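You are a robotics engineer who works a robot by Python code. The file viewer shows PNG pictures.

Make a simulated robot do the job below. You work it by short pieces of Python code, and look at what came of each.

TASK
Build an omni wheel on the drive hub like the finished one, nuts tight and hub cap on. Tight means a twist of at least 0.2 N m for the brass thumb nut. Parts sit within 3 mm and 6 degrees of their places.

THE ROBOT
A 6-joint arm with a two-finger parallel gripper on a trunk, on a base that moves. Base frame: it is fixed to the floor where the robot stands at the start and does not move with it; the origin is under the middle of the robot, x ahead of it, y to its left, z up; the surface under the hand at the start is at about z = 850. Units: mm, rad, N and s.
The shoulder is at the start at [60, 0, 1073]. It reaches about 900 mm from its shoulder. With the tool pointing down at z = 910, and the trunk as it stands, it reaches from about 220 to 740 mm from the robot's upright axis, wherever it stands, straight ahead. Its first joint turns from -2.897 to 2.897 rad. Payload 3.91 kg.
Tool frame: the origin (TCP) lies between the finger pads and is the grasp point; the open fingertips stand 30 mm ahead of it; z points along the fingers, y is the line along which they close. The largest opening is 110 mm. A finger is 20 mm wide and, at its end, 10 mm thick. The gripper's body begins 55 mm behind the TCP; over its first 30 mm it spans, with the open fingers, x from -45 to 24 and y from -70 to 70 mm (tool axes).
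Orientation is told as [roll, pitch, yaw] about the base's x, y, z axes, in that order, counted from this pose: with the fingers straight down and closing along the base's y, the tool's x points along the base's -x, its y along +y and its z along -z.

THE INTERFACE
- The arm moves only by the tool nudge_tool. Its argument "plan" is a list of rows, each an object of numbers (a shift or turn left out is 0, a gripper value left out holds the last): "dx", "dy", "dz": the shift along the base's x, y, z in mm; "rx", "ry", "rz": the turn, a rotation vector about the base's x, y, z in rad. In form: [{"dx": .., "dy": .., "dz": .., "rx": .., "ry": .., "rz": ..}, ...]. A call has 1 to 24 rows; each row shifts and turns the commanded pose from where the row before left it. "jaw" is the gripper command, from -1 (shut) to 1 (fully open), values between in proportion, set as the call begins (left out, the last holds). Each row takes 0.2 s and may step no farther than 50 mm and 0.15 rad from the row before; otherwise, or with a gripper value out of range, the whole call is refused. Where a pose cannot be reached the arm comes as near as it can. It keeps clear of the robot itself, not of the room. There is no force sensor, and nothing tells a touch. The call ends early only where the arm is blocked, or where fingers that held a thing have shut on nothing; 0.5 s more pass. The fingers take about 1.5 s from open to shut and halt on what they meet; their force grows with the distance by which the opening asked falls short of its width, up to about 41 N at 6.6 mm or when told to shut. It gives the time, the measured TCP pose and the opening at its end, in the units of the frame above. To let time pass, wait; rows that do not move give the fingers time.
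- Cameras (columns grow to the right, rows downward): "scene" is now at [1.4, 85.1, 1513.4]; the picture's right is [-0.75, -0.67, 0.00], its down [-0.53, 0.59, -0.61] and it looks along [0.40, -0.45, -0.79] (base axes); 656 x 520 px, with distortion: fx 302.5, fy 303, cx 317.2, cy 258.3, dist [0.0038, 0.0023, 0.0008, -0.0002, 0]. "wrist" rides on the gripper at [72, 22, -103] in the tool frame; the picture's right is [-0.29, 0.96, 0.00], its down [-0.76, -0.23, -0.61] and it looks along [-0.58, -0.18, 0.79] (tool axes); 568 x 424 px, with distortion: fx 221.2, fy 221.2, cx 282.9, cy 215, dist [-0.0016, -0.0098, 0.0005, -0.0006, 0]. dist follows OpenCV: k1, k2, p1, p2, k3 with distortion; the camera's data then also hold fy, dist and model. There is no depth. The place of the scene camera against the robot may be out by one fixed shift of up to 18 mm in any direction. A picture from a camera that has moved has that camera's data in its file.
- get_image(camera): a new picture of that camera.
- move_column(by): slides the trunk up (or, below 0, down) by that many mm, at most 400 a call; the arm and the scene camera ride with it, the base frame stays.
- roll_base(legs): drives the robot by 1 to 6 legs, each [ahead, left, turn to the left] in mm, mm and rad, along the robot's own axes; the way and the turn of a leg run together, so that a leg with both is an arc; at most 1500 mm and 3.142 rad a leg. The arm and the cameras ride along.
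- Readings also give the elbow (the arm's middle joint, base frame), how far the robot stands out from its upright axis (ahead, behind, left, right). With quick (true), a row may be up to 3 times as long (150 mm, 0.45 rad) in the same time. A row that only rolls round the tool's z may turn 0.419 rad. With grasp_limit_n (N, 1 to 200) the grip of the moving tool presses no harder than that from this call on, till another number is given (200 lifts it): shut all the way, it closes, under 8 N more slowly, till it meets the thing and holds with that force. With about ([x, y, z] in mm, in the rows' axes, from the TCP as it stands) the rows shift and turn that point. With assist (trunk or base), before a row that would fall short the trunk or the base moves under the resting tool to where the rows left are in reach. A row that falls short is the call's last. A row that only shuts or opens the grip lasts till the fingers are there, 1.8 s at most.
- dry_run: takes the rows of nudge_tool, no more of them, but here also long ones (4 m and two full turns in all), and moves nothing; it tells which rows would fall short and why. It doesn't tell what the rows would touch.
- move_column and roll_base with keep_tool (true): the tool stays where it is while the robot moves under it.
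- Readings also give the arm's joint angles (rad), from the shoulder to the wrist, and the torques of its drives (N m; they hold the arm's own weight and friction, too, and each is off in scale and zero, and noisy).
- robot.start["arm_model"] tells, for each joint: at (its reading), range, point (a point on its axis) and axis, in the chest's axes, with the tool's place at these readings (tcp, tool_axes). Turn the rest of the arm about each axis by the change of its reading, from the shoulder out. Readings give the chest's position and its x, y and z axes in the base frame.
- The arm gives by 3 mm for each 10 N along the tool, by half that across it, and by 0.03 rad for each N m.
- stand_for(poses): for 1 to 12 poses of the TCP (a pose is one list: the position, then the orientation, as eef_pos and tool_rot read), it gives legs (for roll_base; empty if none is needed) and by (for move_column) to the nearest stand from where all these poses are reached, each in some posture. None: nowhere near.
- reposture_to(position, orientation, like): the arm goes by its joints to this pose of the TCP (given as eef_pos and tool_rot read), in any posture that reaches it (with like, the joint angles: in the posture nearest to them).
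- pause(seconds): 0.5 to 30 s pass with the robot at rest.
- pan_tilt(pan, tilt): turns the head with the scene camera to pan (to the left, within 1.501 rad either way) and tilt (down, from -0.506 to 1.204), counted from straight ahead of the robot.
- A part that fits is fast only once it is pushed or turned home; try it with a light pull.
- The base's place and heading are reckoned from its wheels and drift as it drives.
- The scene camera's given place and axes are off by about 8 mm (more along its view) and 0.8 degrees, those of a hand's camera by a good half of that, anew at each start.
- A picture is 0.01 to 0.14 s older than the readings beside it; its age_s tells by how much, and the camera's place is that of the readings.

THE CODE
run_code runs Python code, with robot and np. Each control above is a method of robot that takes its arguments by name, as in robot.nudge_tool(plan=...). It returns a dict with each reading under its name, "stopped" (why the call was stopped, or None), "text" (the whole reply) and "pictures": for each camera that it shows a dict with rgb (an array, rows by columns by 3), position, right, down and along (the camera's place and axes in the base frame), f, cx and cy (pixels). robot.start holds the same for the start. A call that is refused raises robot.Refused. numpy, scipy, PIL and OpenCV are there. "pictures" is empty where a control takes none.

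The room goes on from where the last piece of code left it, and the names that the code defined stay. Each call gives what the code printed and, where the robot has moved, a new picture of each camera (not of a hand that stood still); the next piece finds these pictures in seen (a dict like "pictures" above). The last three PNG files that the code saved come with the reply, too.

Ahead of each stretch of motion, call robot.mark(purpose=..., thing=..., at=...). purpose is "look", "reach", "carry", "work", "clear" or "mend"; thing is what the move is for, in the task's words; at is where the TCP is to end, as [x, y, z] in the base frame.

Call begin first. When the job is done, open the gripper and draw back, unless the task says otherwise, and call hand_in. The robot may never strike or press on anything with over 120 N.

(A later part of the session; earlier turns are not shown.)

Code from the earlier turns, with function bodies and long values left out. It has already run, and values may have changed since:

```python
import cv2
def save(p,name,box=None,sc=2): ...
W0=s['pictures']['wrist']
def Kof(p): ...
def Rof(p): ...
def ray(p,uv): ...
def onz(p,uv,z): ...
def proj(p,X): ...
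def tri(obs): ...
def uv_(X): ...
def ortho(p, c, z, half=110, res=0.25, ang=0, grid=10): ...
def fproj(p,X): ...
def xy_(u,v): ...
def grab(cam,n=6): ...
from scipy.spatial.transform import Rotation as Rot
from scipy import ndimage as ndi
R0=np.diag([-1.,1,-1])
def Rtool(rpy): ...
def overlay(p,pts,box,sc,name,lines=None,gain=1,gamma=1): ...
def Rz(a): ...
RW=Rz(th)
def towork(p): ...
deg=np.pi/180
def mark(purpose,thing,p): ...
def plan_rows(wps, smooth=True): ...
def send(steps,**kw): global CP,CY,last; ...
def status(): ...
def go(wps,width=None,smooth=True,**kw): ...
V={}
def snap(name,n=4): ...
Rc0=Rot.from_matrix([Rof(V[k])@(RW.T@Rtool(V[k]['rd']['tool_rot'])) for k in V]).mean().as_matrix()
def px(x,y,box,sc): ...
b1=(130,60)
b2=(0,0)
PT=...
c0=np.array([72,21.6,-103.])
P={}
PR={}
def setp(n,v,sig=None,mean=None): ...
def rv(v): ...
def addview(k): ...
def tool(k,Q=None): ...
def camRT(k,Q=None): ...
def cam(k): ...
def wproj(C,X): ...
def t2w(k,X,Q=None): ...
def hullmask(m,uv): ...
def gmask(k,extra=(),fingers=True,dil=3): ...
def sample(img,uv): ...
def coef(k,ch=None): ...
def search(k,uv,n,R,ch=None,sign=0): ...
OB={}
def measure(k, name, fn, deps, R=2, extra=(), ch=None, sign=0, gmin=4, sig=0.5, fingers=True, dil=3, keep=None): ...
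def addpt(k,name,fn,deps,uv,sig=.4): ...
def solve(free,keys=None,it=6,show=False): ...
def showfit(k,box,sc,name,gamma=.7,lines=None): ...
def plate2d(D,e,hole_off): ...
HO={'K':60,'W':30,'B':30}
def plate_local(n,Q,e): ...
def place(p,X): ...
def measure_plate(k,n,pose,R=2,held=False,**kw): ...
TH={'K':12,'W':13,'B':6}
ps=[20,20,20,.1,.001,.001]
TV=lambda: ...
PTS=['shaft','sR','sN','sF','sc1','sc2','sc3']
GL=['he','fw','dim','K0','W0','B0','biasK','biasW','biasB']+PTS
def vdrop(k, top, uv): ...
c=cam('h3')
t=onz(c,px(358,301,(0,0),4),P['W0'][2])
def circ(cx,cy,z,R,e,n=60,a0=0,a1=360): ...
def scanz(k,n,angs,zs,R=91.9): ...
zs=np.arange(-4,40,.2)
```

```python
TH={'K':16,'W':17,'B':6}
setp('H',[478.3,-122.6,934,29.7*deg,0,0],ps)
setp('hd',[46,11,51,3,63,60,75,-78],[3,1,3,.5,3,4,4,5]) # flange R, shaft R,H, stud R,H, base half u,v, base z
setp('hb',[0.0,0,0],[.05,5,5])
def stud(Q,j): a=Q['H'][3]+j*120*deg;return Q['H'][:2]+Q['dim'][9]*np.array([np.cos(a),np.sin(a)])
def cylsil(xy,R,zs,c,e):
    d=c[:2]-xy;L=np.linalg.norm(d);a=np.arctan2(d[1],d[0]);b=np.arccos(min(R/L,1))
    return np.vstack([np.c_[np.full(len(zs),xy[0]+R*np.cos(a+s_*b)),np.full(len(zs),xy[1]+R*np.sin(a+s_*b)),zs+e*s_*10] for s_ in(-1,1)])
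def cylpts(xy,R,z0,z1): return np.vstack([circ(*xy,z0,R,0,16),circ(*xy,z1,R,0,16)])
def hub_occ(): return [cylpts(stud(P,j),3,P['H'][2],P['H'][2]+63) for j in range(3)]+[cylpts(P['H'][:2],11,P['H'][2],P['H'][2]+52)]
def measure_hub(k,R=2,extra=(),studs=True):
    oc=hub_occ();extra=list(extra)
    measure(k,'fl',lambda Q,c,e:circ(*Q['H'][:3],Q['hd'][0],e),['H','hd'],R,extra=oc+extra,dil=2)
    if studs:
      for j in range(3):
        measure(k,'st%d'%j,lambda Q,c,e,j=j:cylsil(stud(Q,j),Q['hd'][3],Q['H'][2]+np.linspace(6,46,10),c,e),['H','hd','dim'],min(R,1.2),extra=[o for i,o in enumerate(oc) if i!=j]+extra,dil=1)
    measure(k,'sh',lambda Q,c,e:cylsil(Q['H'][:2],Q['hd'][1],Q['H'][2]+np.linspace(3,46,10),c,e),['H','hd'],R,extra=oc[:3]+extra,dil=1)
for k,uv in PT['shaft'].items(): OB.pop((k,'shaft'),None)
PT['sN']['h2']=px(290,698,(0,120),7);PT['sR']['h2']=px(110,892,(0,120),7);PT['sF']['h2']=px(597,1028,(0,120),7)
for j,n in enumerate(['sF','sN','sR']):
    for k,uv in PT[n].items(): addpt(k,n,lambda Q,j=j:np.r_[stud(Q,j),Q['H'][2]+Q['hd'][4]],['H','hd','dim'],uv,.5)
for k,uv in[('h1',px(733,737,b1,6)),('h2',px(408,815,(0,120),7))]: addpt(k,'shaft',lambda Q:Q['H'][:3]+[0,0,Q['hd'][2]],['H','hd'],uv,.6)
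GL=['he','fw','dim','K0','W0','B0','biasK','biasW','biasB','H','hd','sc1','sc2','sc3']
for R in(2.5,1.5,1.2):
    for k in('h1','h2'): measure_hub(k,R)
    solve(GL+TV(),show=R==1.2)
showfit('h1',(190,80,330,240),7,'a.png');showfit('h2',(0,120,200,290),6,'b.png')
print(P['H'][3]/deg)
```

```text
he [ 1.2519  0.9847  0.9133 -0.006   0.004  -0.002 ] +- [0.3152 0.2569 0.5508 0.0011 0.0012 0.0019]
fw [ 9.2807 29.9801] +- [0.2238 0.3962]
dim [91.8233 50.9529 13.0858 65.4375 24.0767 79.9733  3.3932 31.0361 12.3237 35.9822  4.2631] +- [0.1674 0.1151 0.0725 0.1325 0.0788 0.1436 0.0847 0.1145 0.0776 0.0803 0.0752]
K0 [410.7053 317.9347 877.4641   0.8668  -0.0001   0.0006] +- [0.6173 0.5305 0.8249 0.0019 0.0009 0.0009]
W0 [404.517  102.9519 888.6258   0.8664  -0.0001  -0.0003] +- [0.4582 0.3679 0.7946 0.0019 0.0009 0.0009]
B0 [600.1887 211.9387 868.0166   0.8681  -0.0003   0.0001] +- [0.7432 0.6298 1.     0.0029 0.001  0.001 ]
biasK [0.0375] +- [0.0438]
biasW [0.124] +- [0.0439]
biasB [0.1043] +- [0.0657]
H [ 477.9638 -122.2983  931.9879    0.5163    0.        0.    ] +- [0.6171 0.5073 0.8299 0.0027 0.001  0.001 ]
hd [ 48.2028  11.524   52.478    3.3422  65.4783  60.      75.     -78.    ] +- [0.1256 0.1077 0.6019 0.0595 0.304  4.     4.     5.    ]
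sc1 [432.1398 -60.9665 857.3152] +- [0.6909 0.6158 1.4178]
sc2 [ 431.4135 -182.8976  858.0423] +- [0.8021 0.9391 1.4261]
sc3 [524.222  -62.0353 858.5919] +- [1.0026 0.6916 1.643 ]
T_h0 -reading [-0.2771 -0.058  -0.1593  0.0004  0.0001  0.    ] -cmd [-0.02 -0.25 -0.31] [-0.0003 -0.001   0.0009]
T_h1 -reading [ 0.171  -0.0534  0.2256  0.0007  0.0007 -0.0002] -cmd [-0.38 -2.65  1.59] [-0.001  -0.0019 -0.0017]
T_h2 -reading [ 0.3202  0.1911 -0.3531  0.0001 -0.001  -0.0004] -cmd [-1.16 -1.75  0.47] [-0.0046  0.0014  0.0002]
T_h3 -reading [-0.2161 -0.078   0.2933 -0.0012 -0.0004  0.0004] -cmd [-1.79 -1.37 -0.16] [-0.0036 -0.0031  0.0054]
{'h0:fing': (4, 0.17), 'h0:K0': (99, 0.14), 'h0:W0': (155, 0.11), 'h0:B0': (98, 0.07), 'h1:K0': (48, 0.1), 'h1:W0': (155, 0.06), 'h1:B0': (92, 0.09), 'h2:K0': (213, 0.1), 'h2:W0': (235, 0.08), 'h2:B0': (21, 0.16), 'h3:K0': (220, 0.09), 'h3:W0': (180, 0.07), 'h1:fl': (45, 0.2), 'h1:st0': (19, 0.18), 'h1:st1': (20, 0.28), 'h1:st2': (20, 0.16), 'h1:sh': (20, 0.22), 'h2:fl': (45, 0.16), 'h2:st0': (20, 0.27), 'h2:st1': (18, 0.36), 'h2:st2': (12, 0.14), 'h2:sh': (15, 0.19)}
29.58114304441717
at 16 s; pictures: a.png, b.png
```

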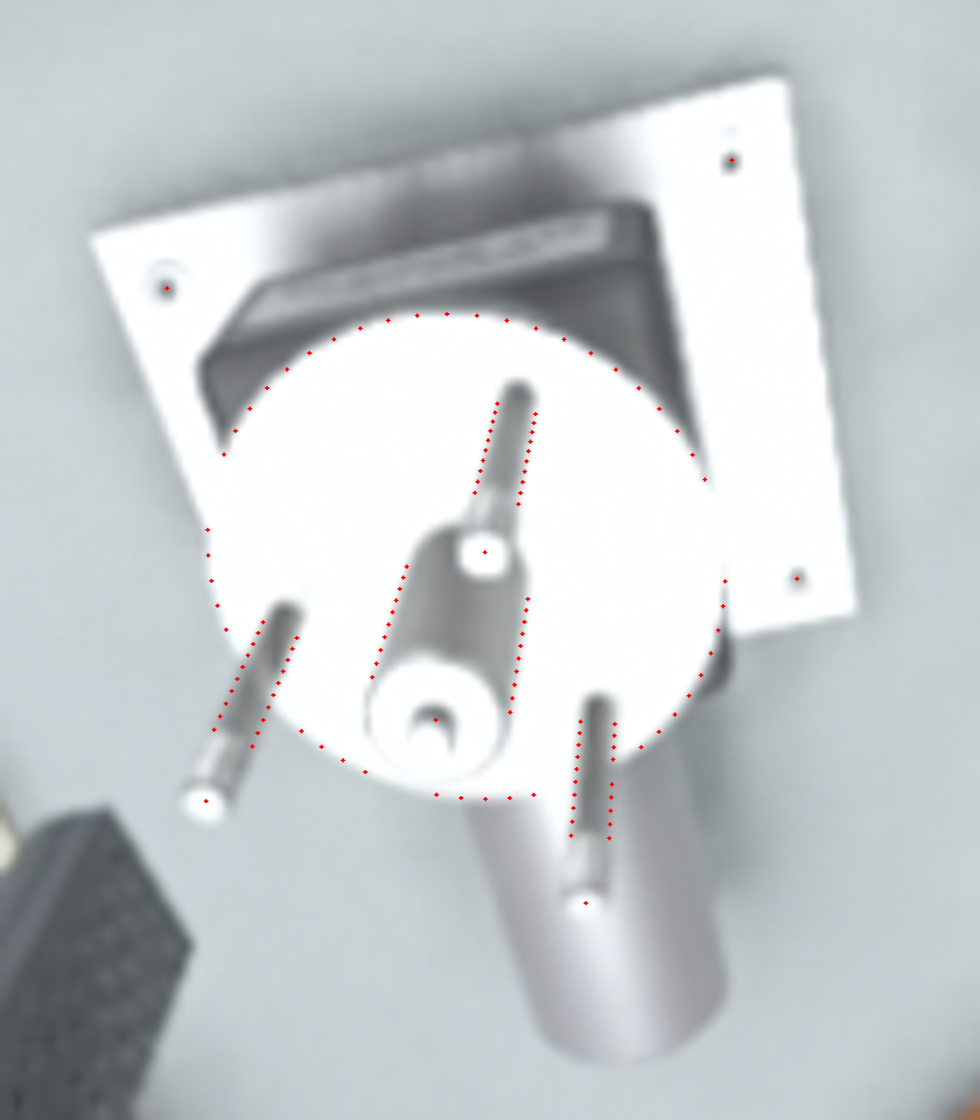

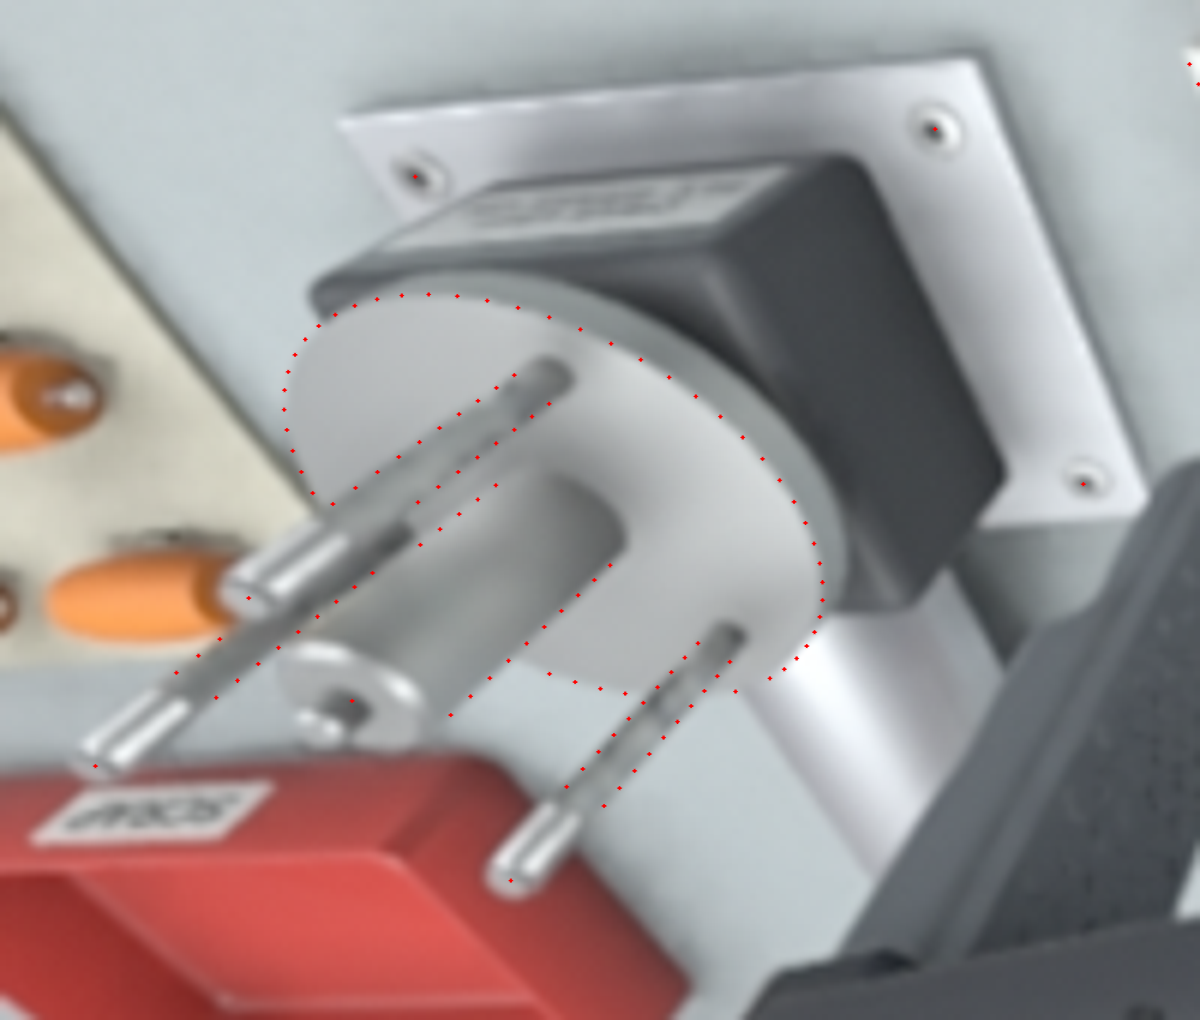

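```python
mark('reach','black plate',(411,318.3,893.5))
go([(411.3,318.5,915,19.5,25),(411.3,318.5,893.5,19.5,11)])
def newview(k,n=4):
    snap(k,n);addview(k);return k
k=newview('k1')
for R in(3,1.5,1.2):
    measure_plate(k,'K','K0',R);measure_plate(k,'W','W0',R)
    solve(['T_'+k],show=R==1.2)
print(tool(k)[0],P['K0'])
showfit(k,(60,0,500,300),3.5,'a.png')
```

```text
t 18.1 cmd [411.3 318.5 893.5] 19.5 meas-cmd [-0.9 -1.4 -0.9] rp [-0.003, -0.002] dyaw -0.17 w 110.0 q7 0.602 tq [-0.13, -30.43, -0.1, -8.78, 0.05, -0.12, -0.03]
T_k1 -reading [-0.3615 -1.3237  0.3494 -0.0008  0.0007  0.0002] -cmd [-1.02 -3.01 -1.14] [-0.0041 -0.0024 -0.0029]
{'k1:K0': (142, 0.11), 'k1:W0': (82, 0.1)}
[410.2762 315.4923 892.3601] [410.7053 317.9347 877.4641   0.8668  -0.0001   0.0006]
at 18 s; pictures: scene, wrist, a.png
```

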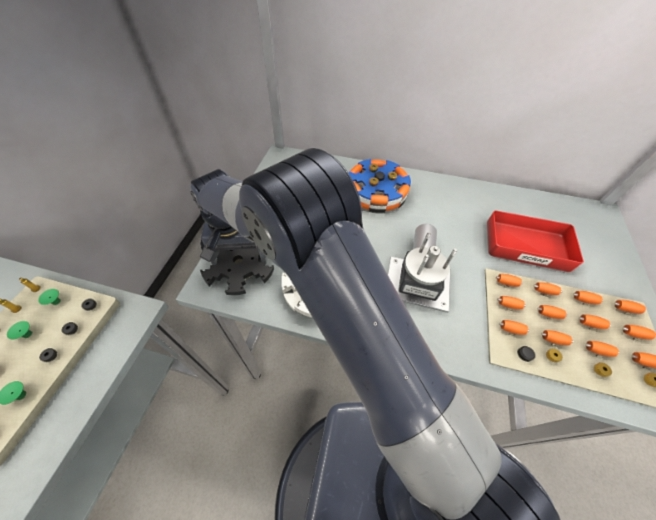

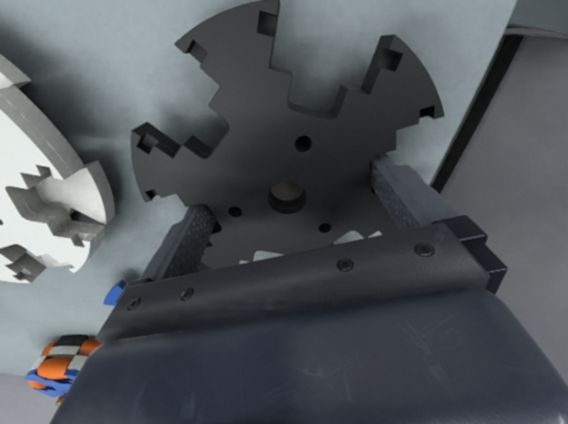

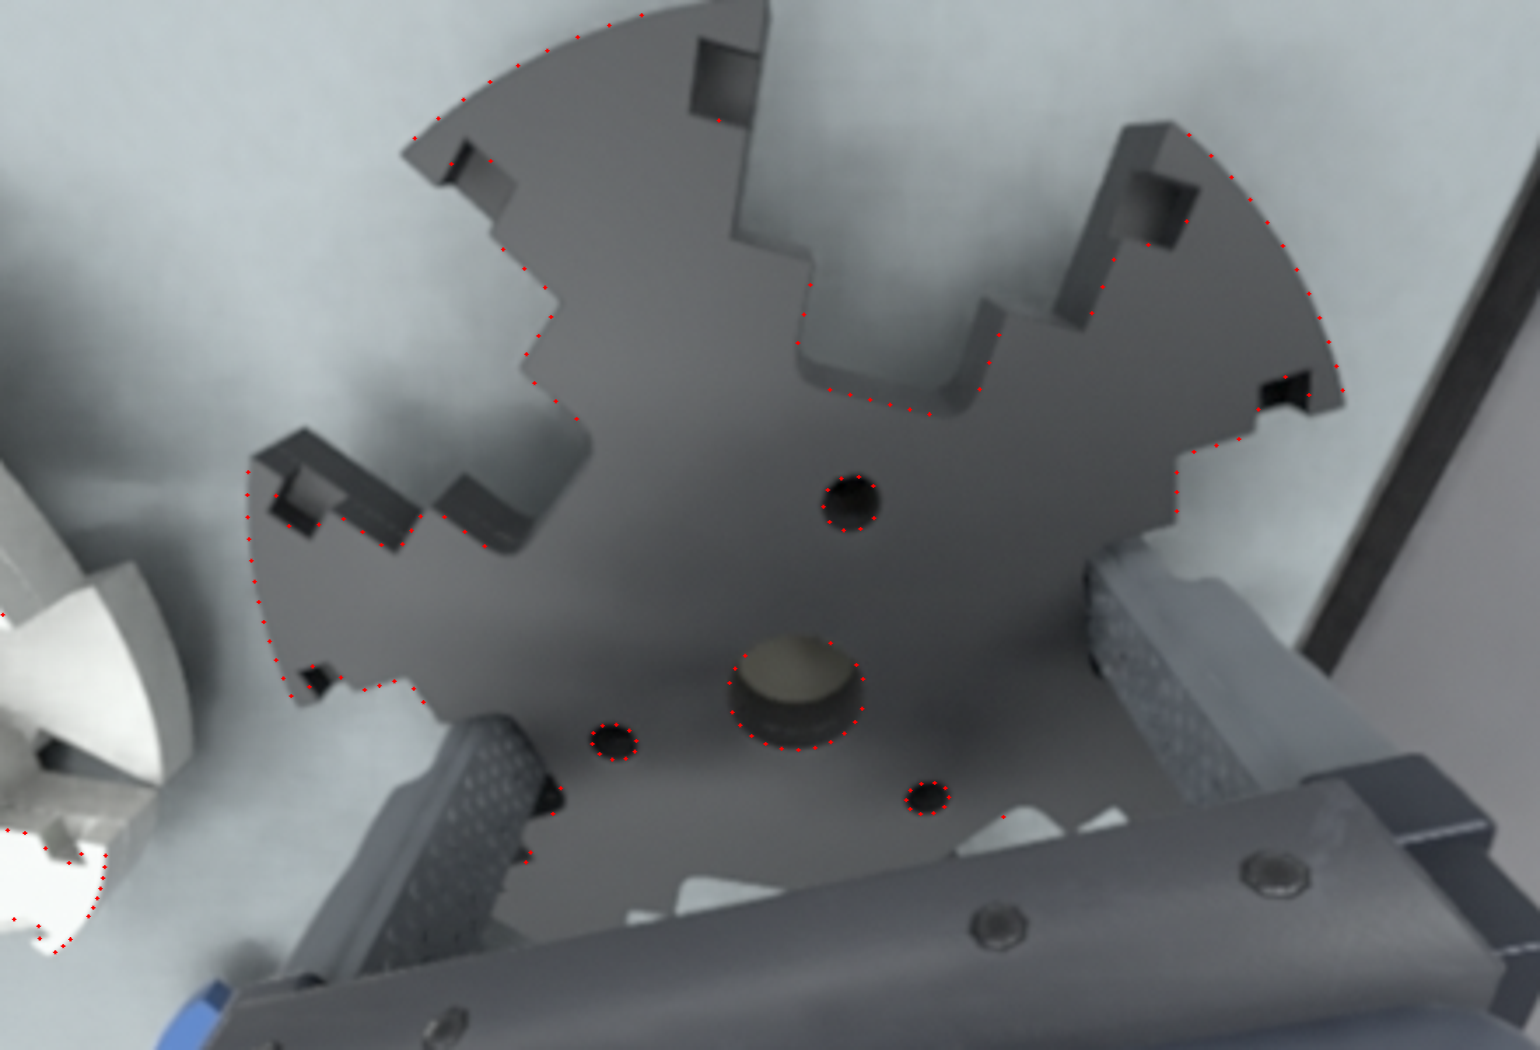

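```python
def grip(width=None,d=(0,0,0),**kw):
    return send(np.array([[*d,0.]]),jaw=-1.0 if width is None else float(width/55-1),**kw)
grip()
mark('carry','black plate',(478,-122.3,963))
go([(411.3,318.5,935,None,21),(425,230,1010,15),(456,25,1045,6)])
k=newview('k2')
save(V[k],'a.png',(0,0,568,300),3)
```

```text
t 19.1 cmd [411.3 318.5 893.5] 19.5 meas-cmd [-0.7 -1.1 -0.6] rp [-0.001, 0.0] dyaw -0.06 w 103.6 q7 0.599 tq [-0.06, -29.93, 0.09, -9.39, -0.12, 0.17, -0.02]
t 21.9 cmd [ 456.   25. 1045.] 6.0 meas-cmd [ 0.3 -3.8 -1. ] rp [-0.002, 0.0] dyaw 0.38 w 103.6 q7 0.321 tq [-0.59, -21.12, 0.13, -10.28, -0.05, 0.06, -0.03]
at 22 s; pictures: scene, wrist, a.png
```

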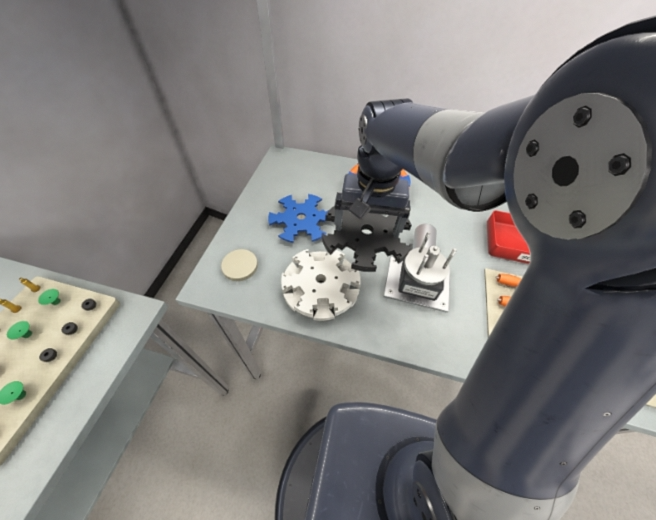

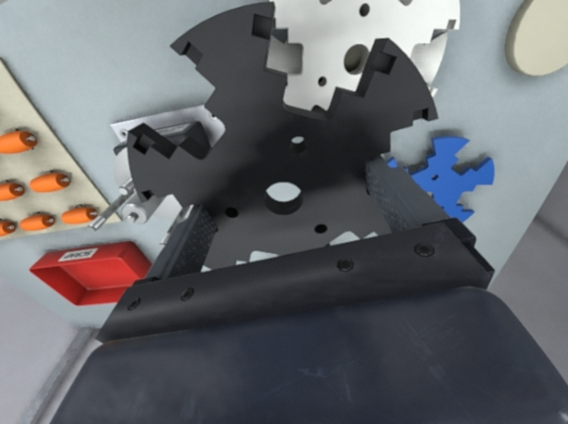

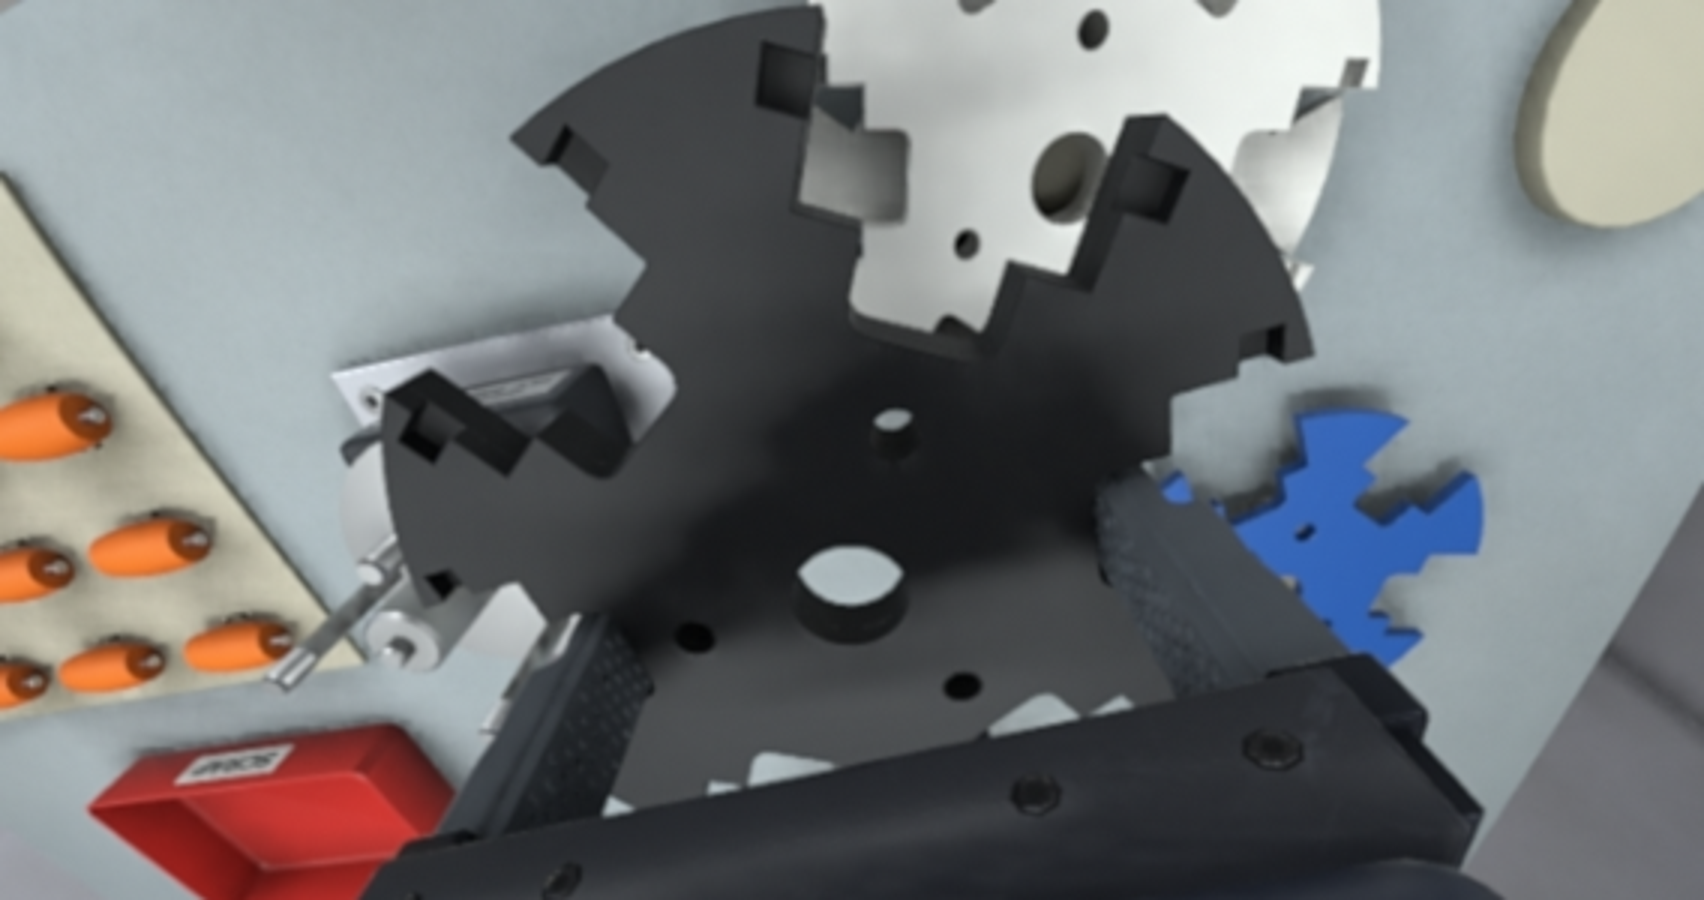

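```python
_gm=gmask
def gmask(k,extra=(),fingers=True,dil=3):
    m=_gm(k,extra,fingers,dil)
    if fingers is True and 'heldmask' in V[k]: m=m|V[k]['heldmask']
    return m
def plate_poly(n):
    R,rn,hn,rp,hp=P['dim'][:5];ro=np.sqrt(R*R-hp*hp)
    z=np.array([ro-hp*1j,rp-hp*1j,rp-hn*1j,rn-hn*1j,rn+hn*1j,rp+hn*1j,rp+hp*1j,ro+hp*1j]+list(R*np.exp(1j*np.arange(20,45,5)*deg)))
    z=(z[None]*np.exp(1j*np.arange(6)*np.pi/3)[:,None]).ravel()*np.exp(-1j*HO[n]*deg)
    return np.c_[z.real,z.imag,0*z.real]
def heldplate(k,n,pose):
    m=np.zeros((424,568),np.uint8);C=camRT(k)
    L=[plate_poly(n)-[0,0,d] for d in np.linspace(0,TH[n],6)]
    if n=='W': L+=[circ(0,0,-d,92,0) for d in(17,22,28)]
    for X in L: cv2.fillPoly(m,[np.round(wproj(C,t2w(k,place(P[pose],X)@R0))).astype(np.int32)],1)
    V[k]['heldmask']=cv2.dilate(m,np.ones((7,7),np.uint8))
setp('Kh',[1.2,0,-14.9,30*deg,0,0],[5,5,5,.1,.1,.1])
for R in(4,2,1.2):
    measure_plate('k2','K','Kh',R,held=True,fingers=1);solve(['Kh'])
print(P['Kh'],P['Kh'][3]/deg);heldplate('k2','K','Kh')
# rollers
setp('rd',[12,9,23],2) # mid radius, end radius, half length
def rollpts(cen,a,D,c,e):
    r0,r1,L=D;out=[];ok=[]
    s=np.linspace(-.85,.85,9)*L
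    for sg in(-1,1):
        ss=s+e*sg*10;rr=r0-(r0-r1)*(ss/L)**2;dr=-2*(r0-r1)*ss/L**2
        d=c-cen;da=d@a;dp=d-da*a;Lp=np.linalg.norm(dp);e1=dp/Lp;e2=np.cross(a,e1)
        cs=np.clip((rr+dr*(da-ss))/Lp,-1,1);sn=sg*np.sqrt(1-cs*cs)
        out.append(cen+ss[:,None]*a+rr[:,None]*(cs[:,None]*e1+sn[:,None]*e2))
    for sg in(-1,1):
        facing=(sg*da-L)>0
        ph=np.linspace(-60,60,7)*deg+(np.pi if facing else 0)+e*sg*(1 if facing else -1)
        out.append(cen+sg*L*a+r1*(np.cos(ph)[:,None]*e1+np.sin(ph)[:,None]*e2))
    return np.vstack(out)
def raxis(p): return np.array([np.cos(p[3])*np.cos(p[4]),np.sin(p[3])*np.cos(p[4]),np.sin(p[4])])
def measure_roller(k,n,R=2,held=False,**kw):
    def ca(Q):
        p=Q[n]
        if not held: return p[:3],raxis(p)
        t,Rt=tool(k,Q);return t+Rt@R0@p[:3],Rt@R0@raxis(p)
    cen,a=ca(P);c=camRT(k)[0];keep=np.ones(32,bool);da=(c-cen)@a;Lp=np.linalg.norm(c-cen-da*a)
    for i,sg in enumerate((-1,1)):
        t=(sg*da-P['rd'][2])/Lp
        if abs(t)<.01: keep[18+7*i:25+7*i]=False
        if abs(t)<.9: keep[20+7*i:23+7*i]=False
    measure(k,n,lambda Q,c,e:rollpts(*ca(Q),Q['rd'],c,e),[n,'rd'],R,keep=keep,**kw)
def orange(im): return (im[...,0]>1.35*im[...,1])&(im[...,1]>1.25*im[...,2])&(im[...,0]>60)
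def blobs(m,amin=25):
    n,l,st,ce=cv2.connectedComponentsWithStats(m.astype(np.uint8));return [ce[i] for i in range(1,n) if st[i,4]>amin]
for k in('h0','h1','k2'):
    print(k,[np.round(onz(cam(k),b,870)[:2],1) for b in blobs(orange(V[k]['rgb']))])
print(tri([(cam('h0'),px(753,80,(60,80),5)),(cam('h1'),(112.5,52.5))]),tri([(cam('h0'),px(957,558,(60,80),5)),(cam('k2'),px(368,665,(0,0),3))]))
print(onz(cam('h0'),[px(90,305,(60,80),5),px(412,692,(60,80),5)],852))
print(tri([(cam('h1'),px(440,325,b1,6)),(cam('h2'),px(397,143,(0,120),7))]),tri([(cam('h1'),px(1032,187,b1,6)),(cam('h2'),px(1134,72,(0,120),7))]),tri([(cam('h1'),px(1093,642,b1,6)),(cam('h2'),px(1345,600,(0,120),7))]))
```

```text
[  1.2799  -0.4727 -15.2603   0.5253   0.0035   0.0001] 30.097224199106705
h0 [array([ 409.2, -328. ]), array([ 408.5, -412.2]), array([ 408.2, -496.3]), array([ 470.3, -328.1]), array([ 407.4, -580.8]), array([ 470.3, -413.2]), array([ 469.4, -496.4]), array([ 531.7, -328.9]), array([ 468.9, -581.9]), array([ 527. , -410.9]), array([ 531. , -498.7]), array([ 530.3, -581.7]), array([717. ,  18.4]), array([703.6, -32.7]), array([776.1, -49.3])]
h1 [array([ 410. , -326.7]), array([ 409.6, -410.7]), array([ 409.2, -494.6]), array([ 471. , -327.2]), array([ 415.6, -553. ]), array([ 470.5, -411.5]), array([ 470.1, -495.2]), array([ 469.7, -578.4]), array([ 532.2, -327.7]), array([ 531.4, -412. ]), array([ 531.1, -495.9]), array([ 530.3, -579.1]), array([687.9,  54. ]), array([701.9, -31.2]), array([707.3,  16. ])]
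k2 [array([ 410.5, -322.6]), array([ 470.8, -326.8]), array([ 471.2, -400.5]), array([ 531.5, -327.4]), array([ 531.3, -410.8]), array([ 531.6, -477.1])]
(array([ 324.012 , -283.4955,  846.4301]), [array([-0. ,  0.1]), array([ 0. , -0.1])]) (array([ 566.8174, -284.2607,  850.778 ]), [array([0.2, 0.5]), array([-0.3, -0.7])])
[[ 320.5785 -627.7251  852.    ]
 [ 562.7693 -630.9125  852.    ]]
(array([ 419.3576, -195.3271,  854.7629]), [array([-0.1, -0.2]), array([0.1, 0.2])]) (array([419.9367, -48.1542, 855.0582]), [array([-0.1, -0.2]), array([0.1, 0.2])]) (array([537.0805, -49.2131, 855.0442]), [array([0.1, 0.2]), array([-0.1, -0.2])])
at 22 s; pictures: none, as the robot has not moved
```

```python
RN=[]
for i in range(3):
    for j in range(4):
        n='r%d%d'%(i,j);RN.append(n)
        setp(n,[410+61*i-.55*j,-326.7-84*j-.45*i,871,89.6*deg,0],[5,5,5,.01,.01])
def rect(p,e,n=12):
    cx,cy,z,a,hu,hv=p;t=np.linspace(-.92,.92,n)+e;o=np.ones(n)
    X=np.vstack([np.c_[hu*o,hv*t],np.c_[-hu*t,hv*o],np.c_[-hu*o,-hv*t],np.c_[hu*t,-hv*o]])
    return np.c_[X,np.zeros(4*n)]@Rz(a).T+[cx,cy,z]
setp('mat',[443,-455,852,-.4*deg,121.5,173],[9,9,3,.02,9,9])
setp('bp',[478.2,-122.3,855,-.45*deg,58.6,73.6],[9,9,3,.02,9,9])
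def box3(c,hu,hv,z0,z1): return [[c[0]+a*hu,c[1]+b*hv,z] for a in(-1,1) for b in(-1,1) for z in(z0,z1)]
def hubbody(): return [box3(P['H'],42,47,855,922),cylpts(P['H'][:2],49,920,933),box3(P['H'][:2]+[90,0],50,30,855,915)]+hub_occ()
ONMAT=list(RN);SMALL=[(358,-336),(366,-400),(366,-490),(366,-580)];WHEEL=[]
def landmarks(k,R,extra=(),plates='WB'):
    hb=hubbody()+list(extra)+WHEEL
    for n in ONMAT: measure_roller(k,n,R,extra=hb)
    measure(k,'mat',lambda Q,c,e:rect(Q['mat'],e,16),['mat'],R,extra=hb+[box3(P[n],13,31,855,884) for n in ONMAT],ch=(.6,.4,-.6),gmin=2,sig=.6)
    measure(k,'bp',lambda Q,c,e:rect(Q['bp'],e),['bp'],R,extra=hb,sig=.6)
    for n in plates: measure_plate(k,n,n+'0',R,extra=hb,keep=lambda X,kd:(kd!=1)&(kd!=4) if (k=='h0' or n=='B') else kd>=0)
for R in(3,2,1.2):
    for k in('h0','h1','h2','k2'): landmarks(k,R)
    measure_hub('k2',R)
    solve(RN+['rd','mat','bp','T_k2'])
GL+=RN+['rd','mat','bp','Kh']
solve(GL+TV(),show=True)
showfit('h1',(0,30,330,260),5,'a.png');showfit('k2',(0,0,568,280),3,'b.png')
```

```text
he [ 1.3244  1.1195  0.2875 -0.0058  0.0037 -0.0034] +- [0.3054 0.228  0.523  0.0009 0.001  0.0014]
fw [ 9.2292 29.72  ] +- [0.2175 0.3815]
dim [91.8068 50.9048 13.1416 65.4007 24.1432 79.9822  3.4644 31.0878 12.4056 36.0117  4.3584] +- [0.1228 0.0836 0.0502 0.0955 0.0518 0.1073 0.0494 0.0771 0.0524 0.0611 0.0461]
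K0 [410.7992 318.1857 878.0098   0.8657  -0.0001   0.001 ] +- [0.4832 0.4011 0.6597 0.0014 0.0008 0.0008]
W0 [404.3336 103.133  889.1349   0.8651  -0.0004  -0.0006] +- [0.3799 0.302  0.6276 0.0014 0.0008 0.0008]
B0 [600.2996 212.0182 868.4016   0.8671  -0.0003   0.0002] +- [0.6024 0.5178 0.8322 0.0025 0.0009 0.0009]
biasK [0.0687] +- [0.0339]
biasW [0.1716] +- [0.0281]
biasB [0.1279] +- [0.0594]
H [ 477.4872 -122.3157  932.5661    0.5143    0.        0.    ] +- [0.4641 0.4078 0.6349 0.0023 0.001  0.001 ]
hd [ 48.1977  11.5459  52.4941   3.3605  65.5371  60.      75.     -78.    ] +- [0.1006 0.0893 0.5936 0.0527 0.2916 4.     4.     5.    ]
sc1 [431.6951 -60.8178 858.0323] +- [0.5957 0.5686 1.2979]
sc2 [ 430.7989 -182.6559  858.8882] +- [0.6554 0.8662 1.2738]
sc3 [523.7517 -62.0165 859.2667] +- [0.9113 0.6381 1.5336]
r00 [ 410.1981 -328.7601  866.0452    1.5628   -0.0014] +- [0.6445 0.8732 1.0165 0.0069 0.0091]
r01 [ 409.4974 -412.9508  866.7237    1.5605   -0.    ] +- [0.7466 1.2501 1.301  0.0077 0.0092]
r02 [ 408.676  -496.6949  867.2515    1.5642   -0.0032] +- [0.831  1.5206 1.3272 0.0075 0.0089]
r03 [ 406.4508 -575.88    872.9686    1.5669    0.0052] +- [1.0247 2.2091 1.9611 0.0092 0.0096]
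r10 [ 471.7253 -328.7901  866.6737    1.563    -0.0044] +- [0.6814 0.8487 0.8834 0.0066 0.0082]
r11 [ 471.1325 -413.5561  866.4067    1.566    -0.0013] +- [0.7884 1.1467 1.0872 0.0075 0.0087]
r12 [ 470.1938 -497.5694  866.9812    1.5645   -0.0026] +- [0.9225 1.6166 1.4102 0.008  0.0091]
r13 [ 469.4771 -581.2897  867.2344    1.5675   -0.0012] +- [0.9942 1.7568 1.3647 0.0079 0.0087]
r20 [ 533.3382 -329.0675  867.1011    1.5646    0.0004] +- [0.7615 0.8776 0.8972 0.008  0.0088]
r21 [ 532.54   -413.2238  867.0996    1.5658   -0.0049] +- [0.9003 1.3623 1.158  0.0077 0.0086]
r22 [ 531.6855 -497.3784  867.4448    1.5655   -0.0034] +- [1.0066 1.6344 1.3272 0.008  0.0089]
r23 [ 531.1038 -582.2292  866.6707    1.5646   -0.0014] +- [1.1362 1.9791 1.4779 0.0083 0.009 ]
rd [12.7179  9.7352 22.8321] +- [0.068  0.1384 0.2177]
mat [ 442.9511 -456.85    852.0629   -0.0078  121.7809  173.9718] +- [1.0358 1.017  0.8305 0.0021 0.7103 0.5527]
bp [ 477.6842 -122.5342  855.1104   -0.009    59.342    74.1801] +- [0.594  0.4498 0.773  0.0028 0.3252 0.2025]
Kh [  1.1427  -0.4188 -14.688    0.5241   0.0038   0.0007] +- [0.2842 0.1755 0.545  0.0016 0.0019 0.0028]
T_h0 -reading [-0.2335  0.0739 -0.3517  0.0006  0.0003  0.0006] -cmd [ 0.03 -0.12 -0.51] [-0.0001 -0.0008  0.0014]
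T_h1 -reading [-0.0955 -0.0986  0.1956  0.0008  0.0008 -0.0004] -cmd [-0.65 -2.7   1.56] [-0.0009 -0.0019 -0.0019]
T_h2 -reading [ 0.2363  0.3598 -0.2773 -0.0002 -0.0014 -0.0004] -cmd [-1.24 -1.58  0.55] [-0.0049  0.001   0.0002]
T_h3 -reading [-0.0086  0.1695  0.2536 -0.0013 -0.0009  0.0005] -cmd [-1.58 -1.12 -0.2 ] [-0.0038 -0.0036  0.0054]
T_k1 -reading [-0.1335 -1.0869  0.317  -0.0007  0.0003  0.0001] -cmd [-0.8  -2.77 -1.17] [-0.004  -0.0028 -0.003 ]
T_k2 -reading [ 0.1795  0.8749  0.4853  0.001   0.0002 -0.0006] -cmd [-0.07 -2.56 -0.41] [-0.0004 -0.0011  0.0051]
{'h0:fing': (4, 0.22), 'h0:K0': (99, 0.14), 'h0:W0': (179, 0.1), 'h0:B0': (98, 0.08), 'h1:K0': (48, 0.1), 'h1:W0': (160, 0.06), 'h1:B0': (92, 0.08), 'h2:K0': (213, 0.11), 'h2:W0': (256, 0.08), 'h2:B0': (21, 0.17), 'h3:K0': (220, 0.09), 'h3:W0': (180, 0.07), 'h1:fl': (45, 0.21), 'h1:st0': (19, 0.18), 'h1:st1': (20, 0.29), 'h1:st2': (20, 0.17), 'h1:sh': (20, 0.22), 'h2:fl': (45, 0.14), 'h2:st0': (20, 0.27), 'h2:st1': (18, 0.35), 'h2:st2': (12, 0.15), 'h2:sh': (15, 0.2), 'k1:K0': (142, 0.11), 'k1:W0': (82, 0.09), 'k2:Kh': (134, 0.13), 'h0:r00': (26, 0.09), 'h0:r01': (26, 0.15), 'h0:r02': (26, 0.1), 'h0:r03': (29, 0.21), 'h0:r10': (22, 0.14), 'h0:r11': (26, 0.15), 'h0:r12': (25, 0.09), 'h0:r13': (27, 0.12), 'h0:r20': (23, 0.15), 'h0:r21': (2, 0.09), 'h0:r22': (24, 0.15), 'h0:r23': (26, 0.09), 'h0:mat': (37, 0.13), 'h0:bp': (36, 0.08), 'h1:r00': (26, 0.1), 'h1:r01': (32, 0.09), 'h1:r02': (32, 0.07), 'h1:r03': (2, 0.39), 'h1:r10': (26, 0.08), 'h1:r11': (31, 0.09), 'h1:r12': (32, 0.09), 'h1:r13': (31, 0.11), 'h1:r20': (26, 0.13), 'h1:r21': (29, 0.13), 'h1:r22': (32, 0.11), 'h1:r23': (30, 0.07), 'h1:mat': (25, 0.13), 'h1:bp': (29, 0.17), 'h2:r10': (12, 0.09), 'h2:r20': (20, 0.1), 'h2:mat': (6, 0.02), 'h2:bp': (25,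 0.12), 'k2:r00': (22, 0.13), 'k2:r10': (32, 0.1), 'k2:r11': (17, 0.13), 'k2:r20': (25, 0.09), 'k2:r21': (31, 0.17), 'k2:r22': (8, 0.16), 'k2:mat': (16, 0.04), 'k2:bp': (12, 0.12), 'k2:W0': (38, 0.09), 'k2:B0': (37, 0.07), 'k2:fl': (4, 0.12), 'k2:st2': (18, 0.08), 'k2:sh': (9, 0.06)}
at 22 s; pictures: a.png, b.png
```

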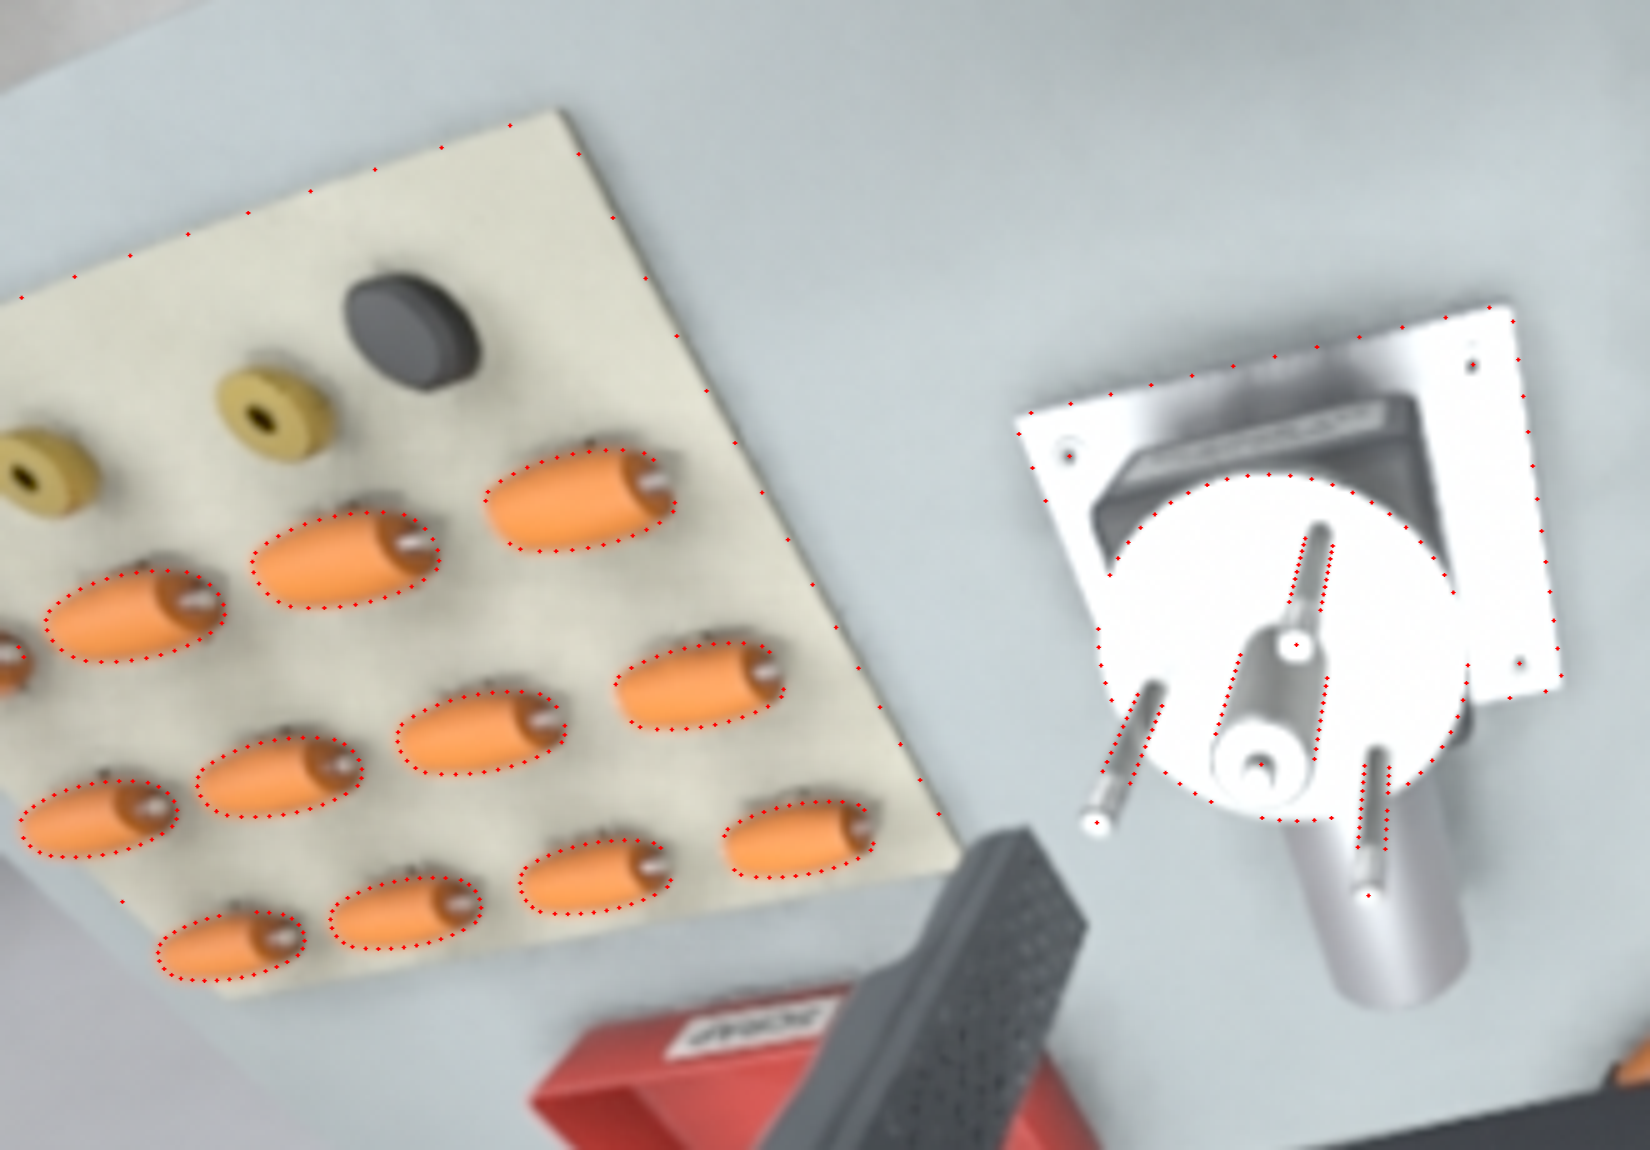

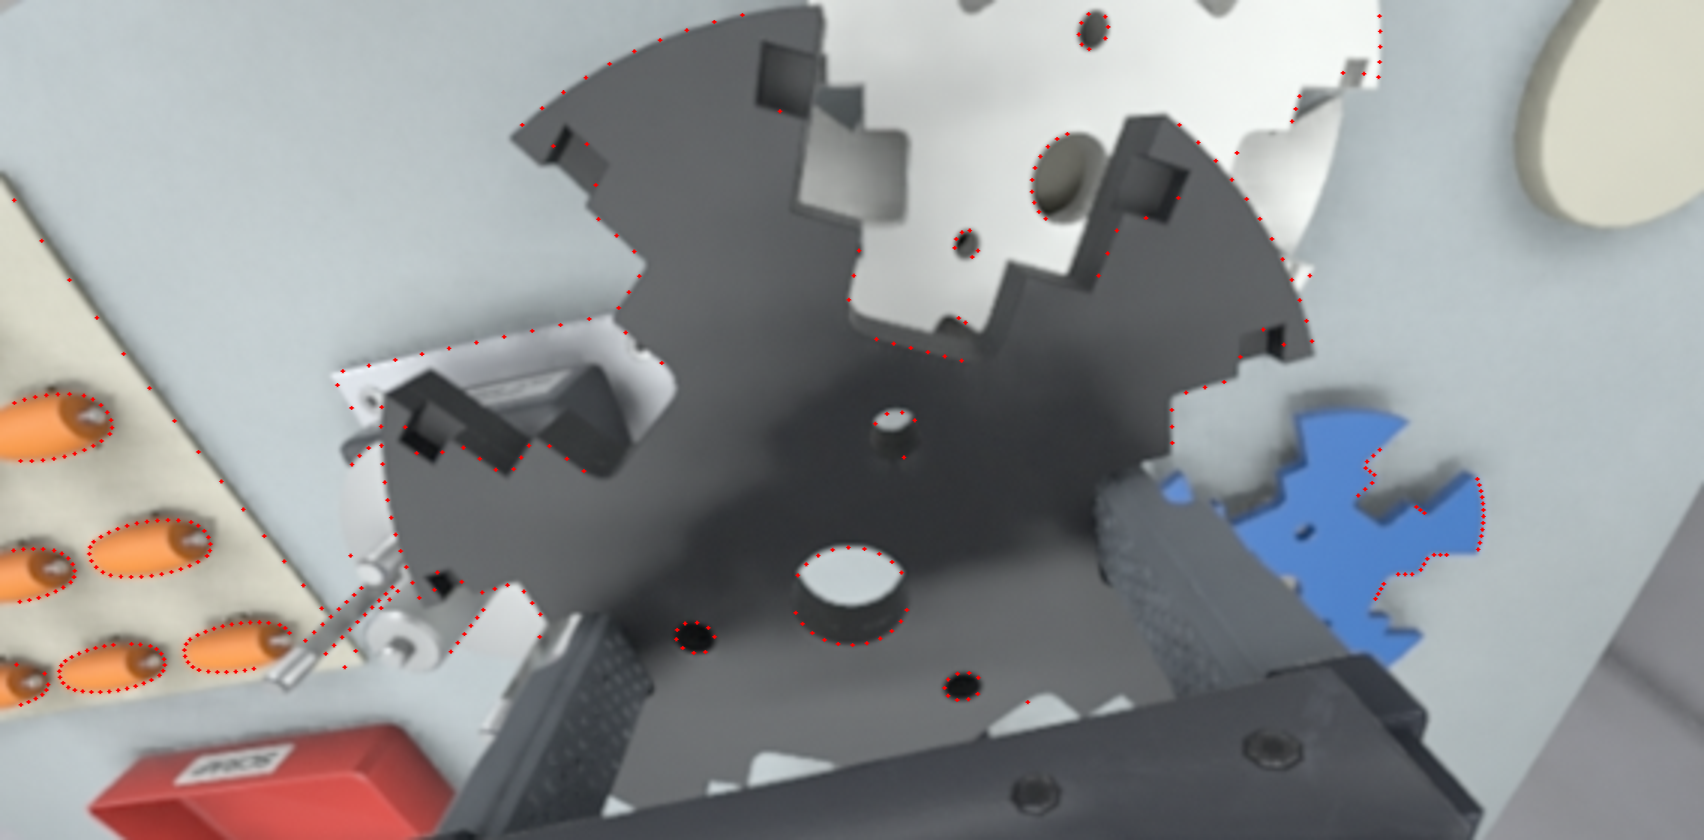

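```python
go([(476.8,-119.4,1043,-0.6),(476.8,-119.4,1034,-0.6)])
def over_hub(k,n,pose,plates,R0_=3):
    for R in(R0_,2,1.2):
        measure_plate(k,n,pose,R,held=True,fingers=1);solve([pose])
    heldplate(k,n,pose)
    for R in(3,2,1.2):
        landmarks(k,R,plates=plates);solve(['T_'+k],show=R==1.2)
    return plate_err(k,n,pose)
def plate_err(k,n,pose):
    t={'K':16,'W':28,'B':6}[n]
    X=t2w(k,place(P[pose],np.array([[0,0,-t],[36,0,-t],[0,0,100-t]]))@R0)
    a=np.arctan2(*(X[1]-X[0])[1::-1]);da=((a-P['H'][3])/deg+60)%120-60
    print('plate bottom - hub',X[0]-P['H'][:3],'angle',round(da,2),'lean/100',(X[2]-X[0])[:2]);return X[0]-P['H'][:3],da
k=newview('k3');over_hub(k,'K','Kh','WB')
solve(GL+TV(),it=3,show=['he','H','T_k3','Kh']);plate_err(k,'K','Kh')
showfit(k,(0,0,568,280),3,'a.png',lines=[wproj(camRT(k),circ(*stud(P,j),998.1,3.5,0,20,0,379)) for j in range(3)]+[wproj(camRT(k),circ(*P['H'][:2],985,11.5,0,30,0,372))])
```

```text
t 24.2 cmd [ 476.8 -119.4 1034. ] -0.6 meas-cmd [-0.1 -1.  -0.5] rp [0.001, 0.003] dyaw 0.39 w 103.6 q7 0.098 tq [-0.09, -19.07, 0.09, -9.85, -0.01, -0.06, -0.02]
T_k3 -reading [-0.1784  0.1964 -0.3258 -0.0007 -0.0002 -0.0006] -cmd [ 0.02 -0.74 -0.29] [-0.0005  0.0029  0.0039]
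{'k3:Kh': (132, 0.13), 'k3:r00': (29, 0.15), 'k3:r01': (32, 0.09), 'k3:r02': (16, 0.23), 'k3:r10': (11, 0.07), 'k3:r11': (32, 0.11), 'k3:r12': (32, 0.13), 'k3:r13': (17, 0.09), 'k3:r20': (12, 0.09), 'k3:r21': (32, 0.09), 'k3:r22': (32, 0.16), 'k3:r23': (32, 0.07), 'k3:mat': (13, 0.38), 'k3:bp': (8, 0.73), 'k3:W0': (87, 0.07), 'k3:B0': (69, 0.14)}
plate bottom - hub [ 0.3733  1.8256 70.4393] angle 0.18 lean/100 [ 0.4972 -0.3025]
he [ 1.3793  1.121   0.2798 -0.0058  0.004  -0.0032] +- [0.3012 0.2215 0.5224 0.0008 0.001  0.0012]
H [ 477.5598 -122.3329  932.5977    0.5145    0.        0.    ] +- [0.4273 0.3726 0.6261 0.0022 0.001  0.001 ]
Kh [  1.1424  -0.3817 -14.6839   0.5241   0.0034   0.0019] +- [0.2818 0.172  0.538  0.0014 0.0015 0.0021]
T_k3 -reading [-0.1174  0.1441 -0.2638 -0.0005 -0.0001 -0.0005] -cmd [ 0.08 -0.79 -0.22] [-0.0003  0.0029  0.0041]
plate bottom - hub [ 0.3434  1.7998 70.4913] angle 0.18 lean/100 [ 0.4744 -0.3161]
at 24 s; pictures: scene, wrist, a.png
```

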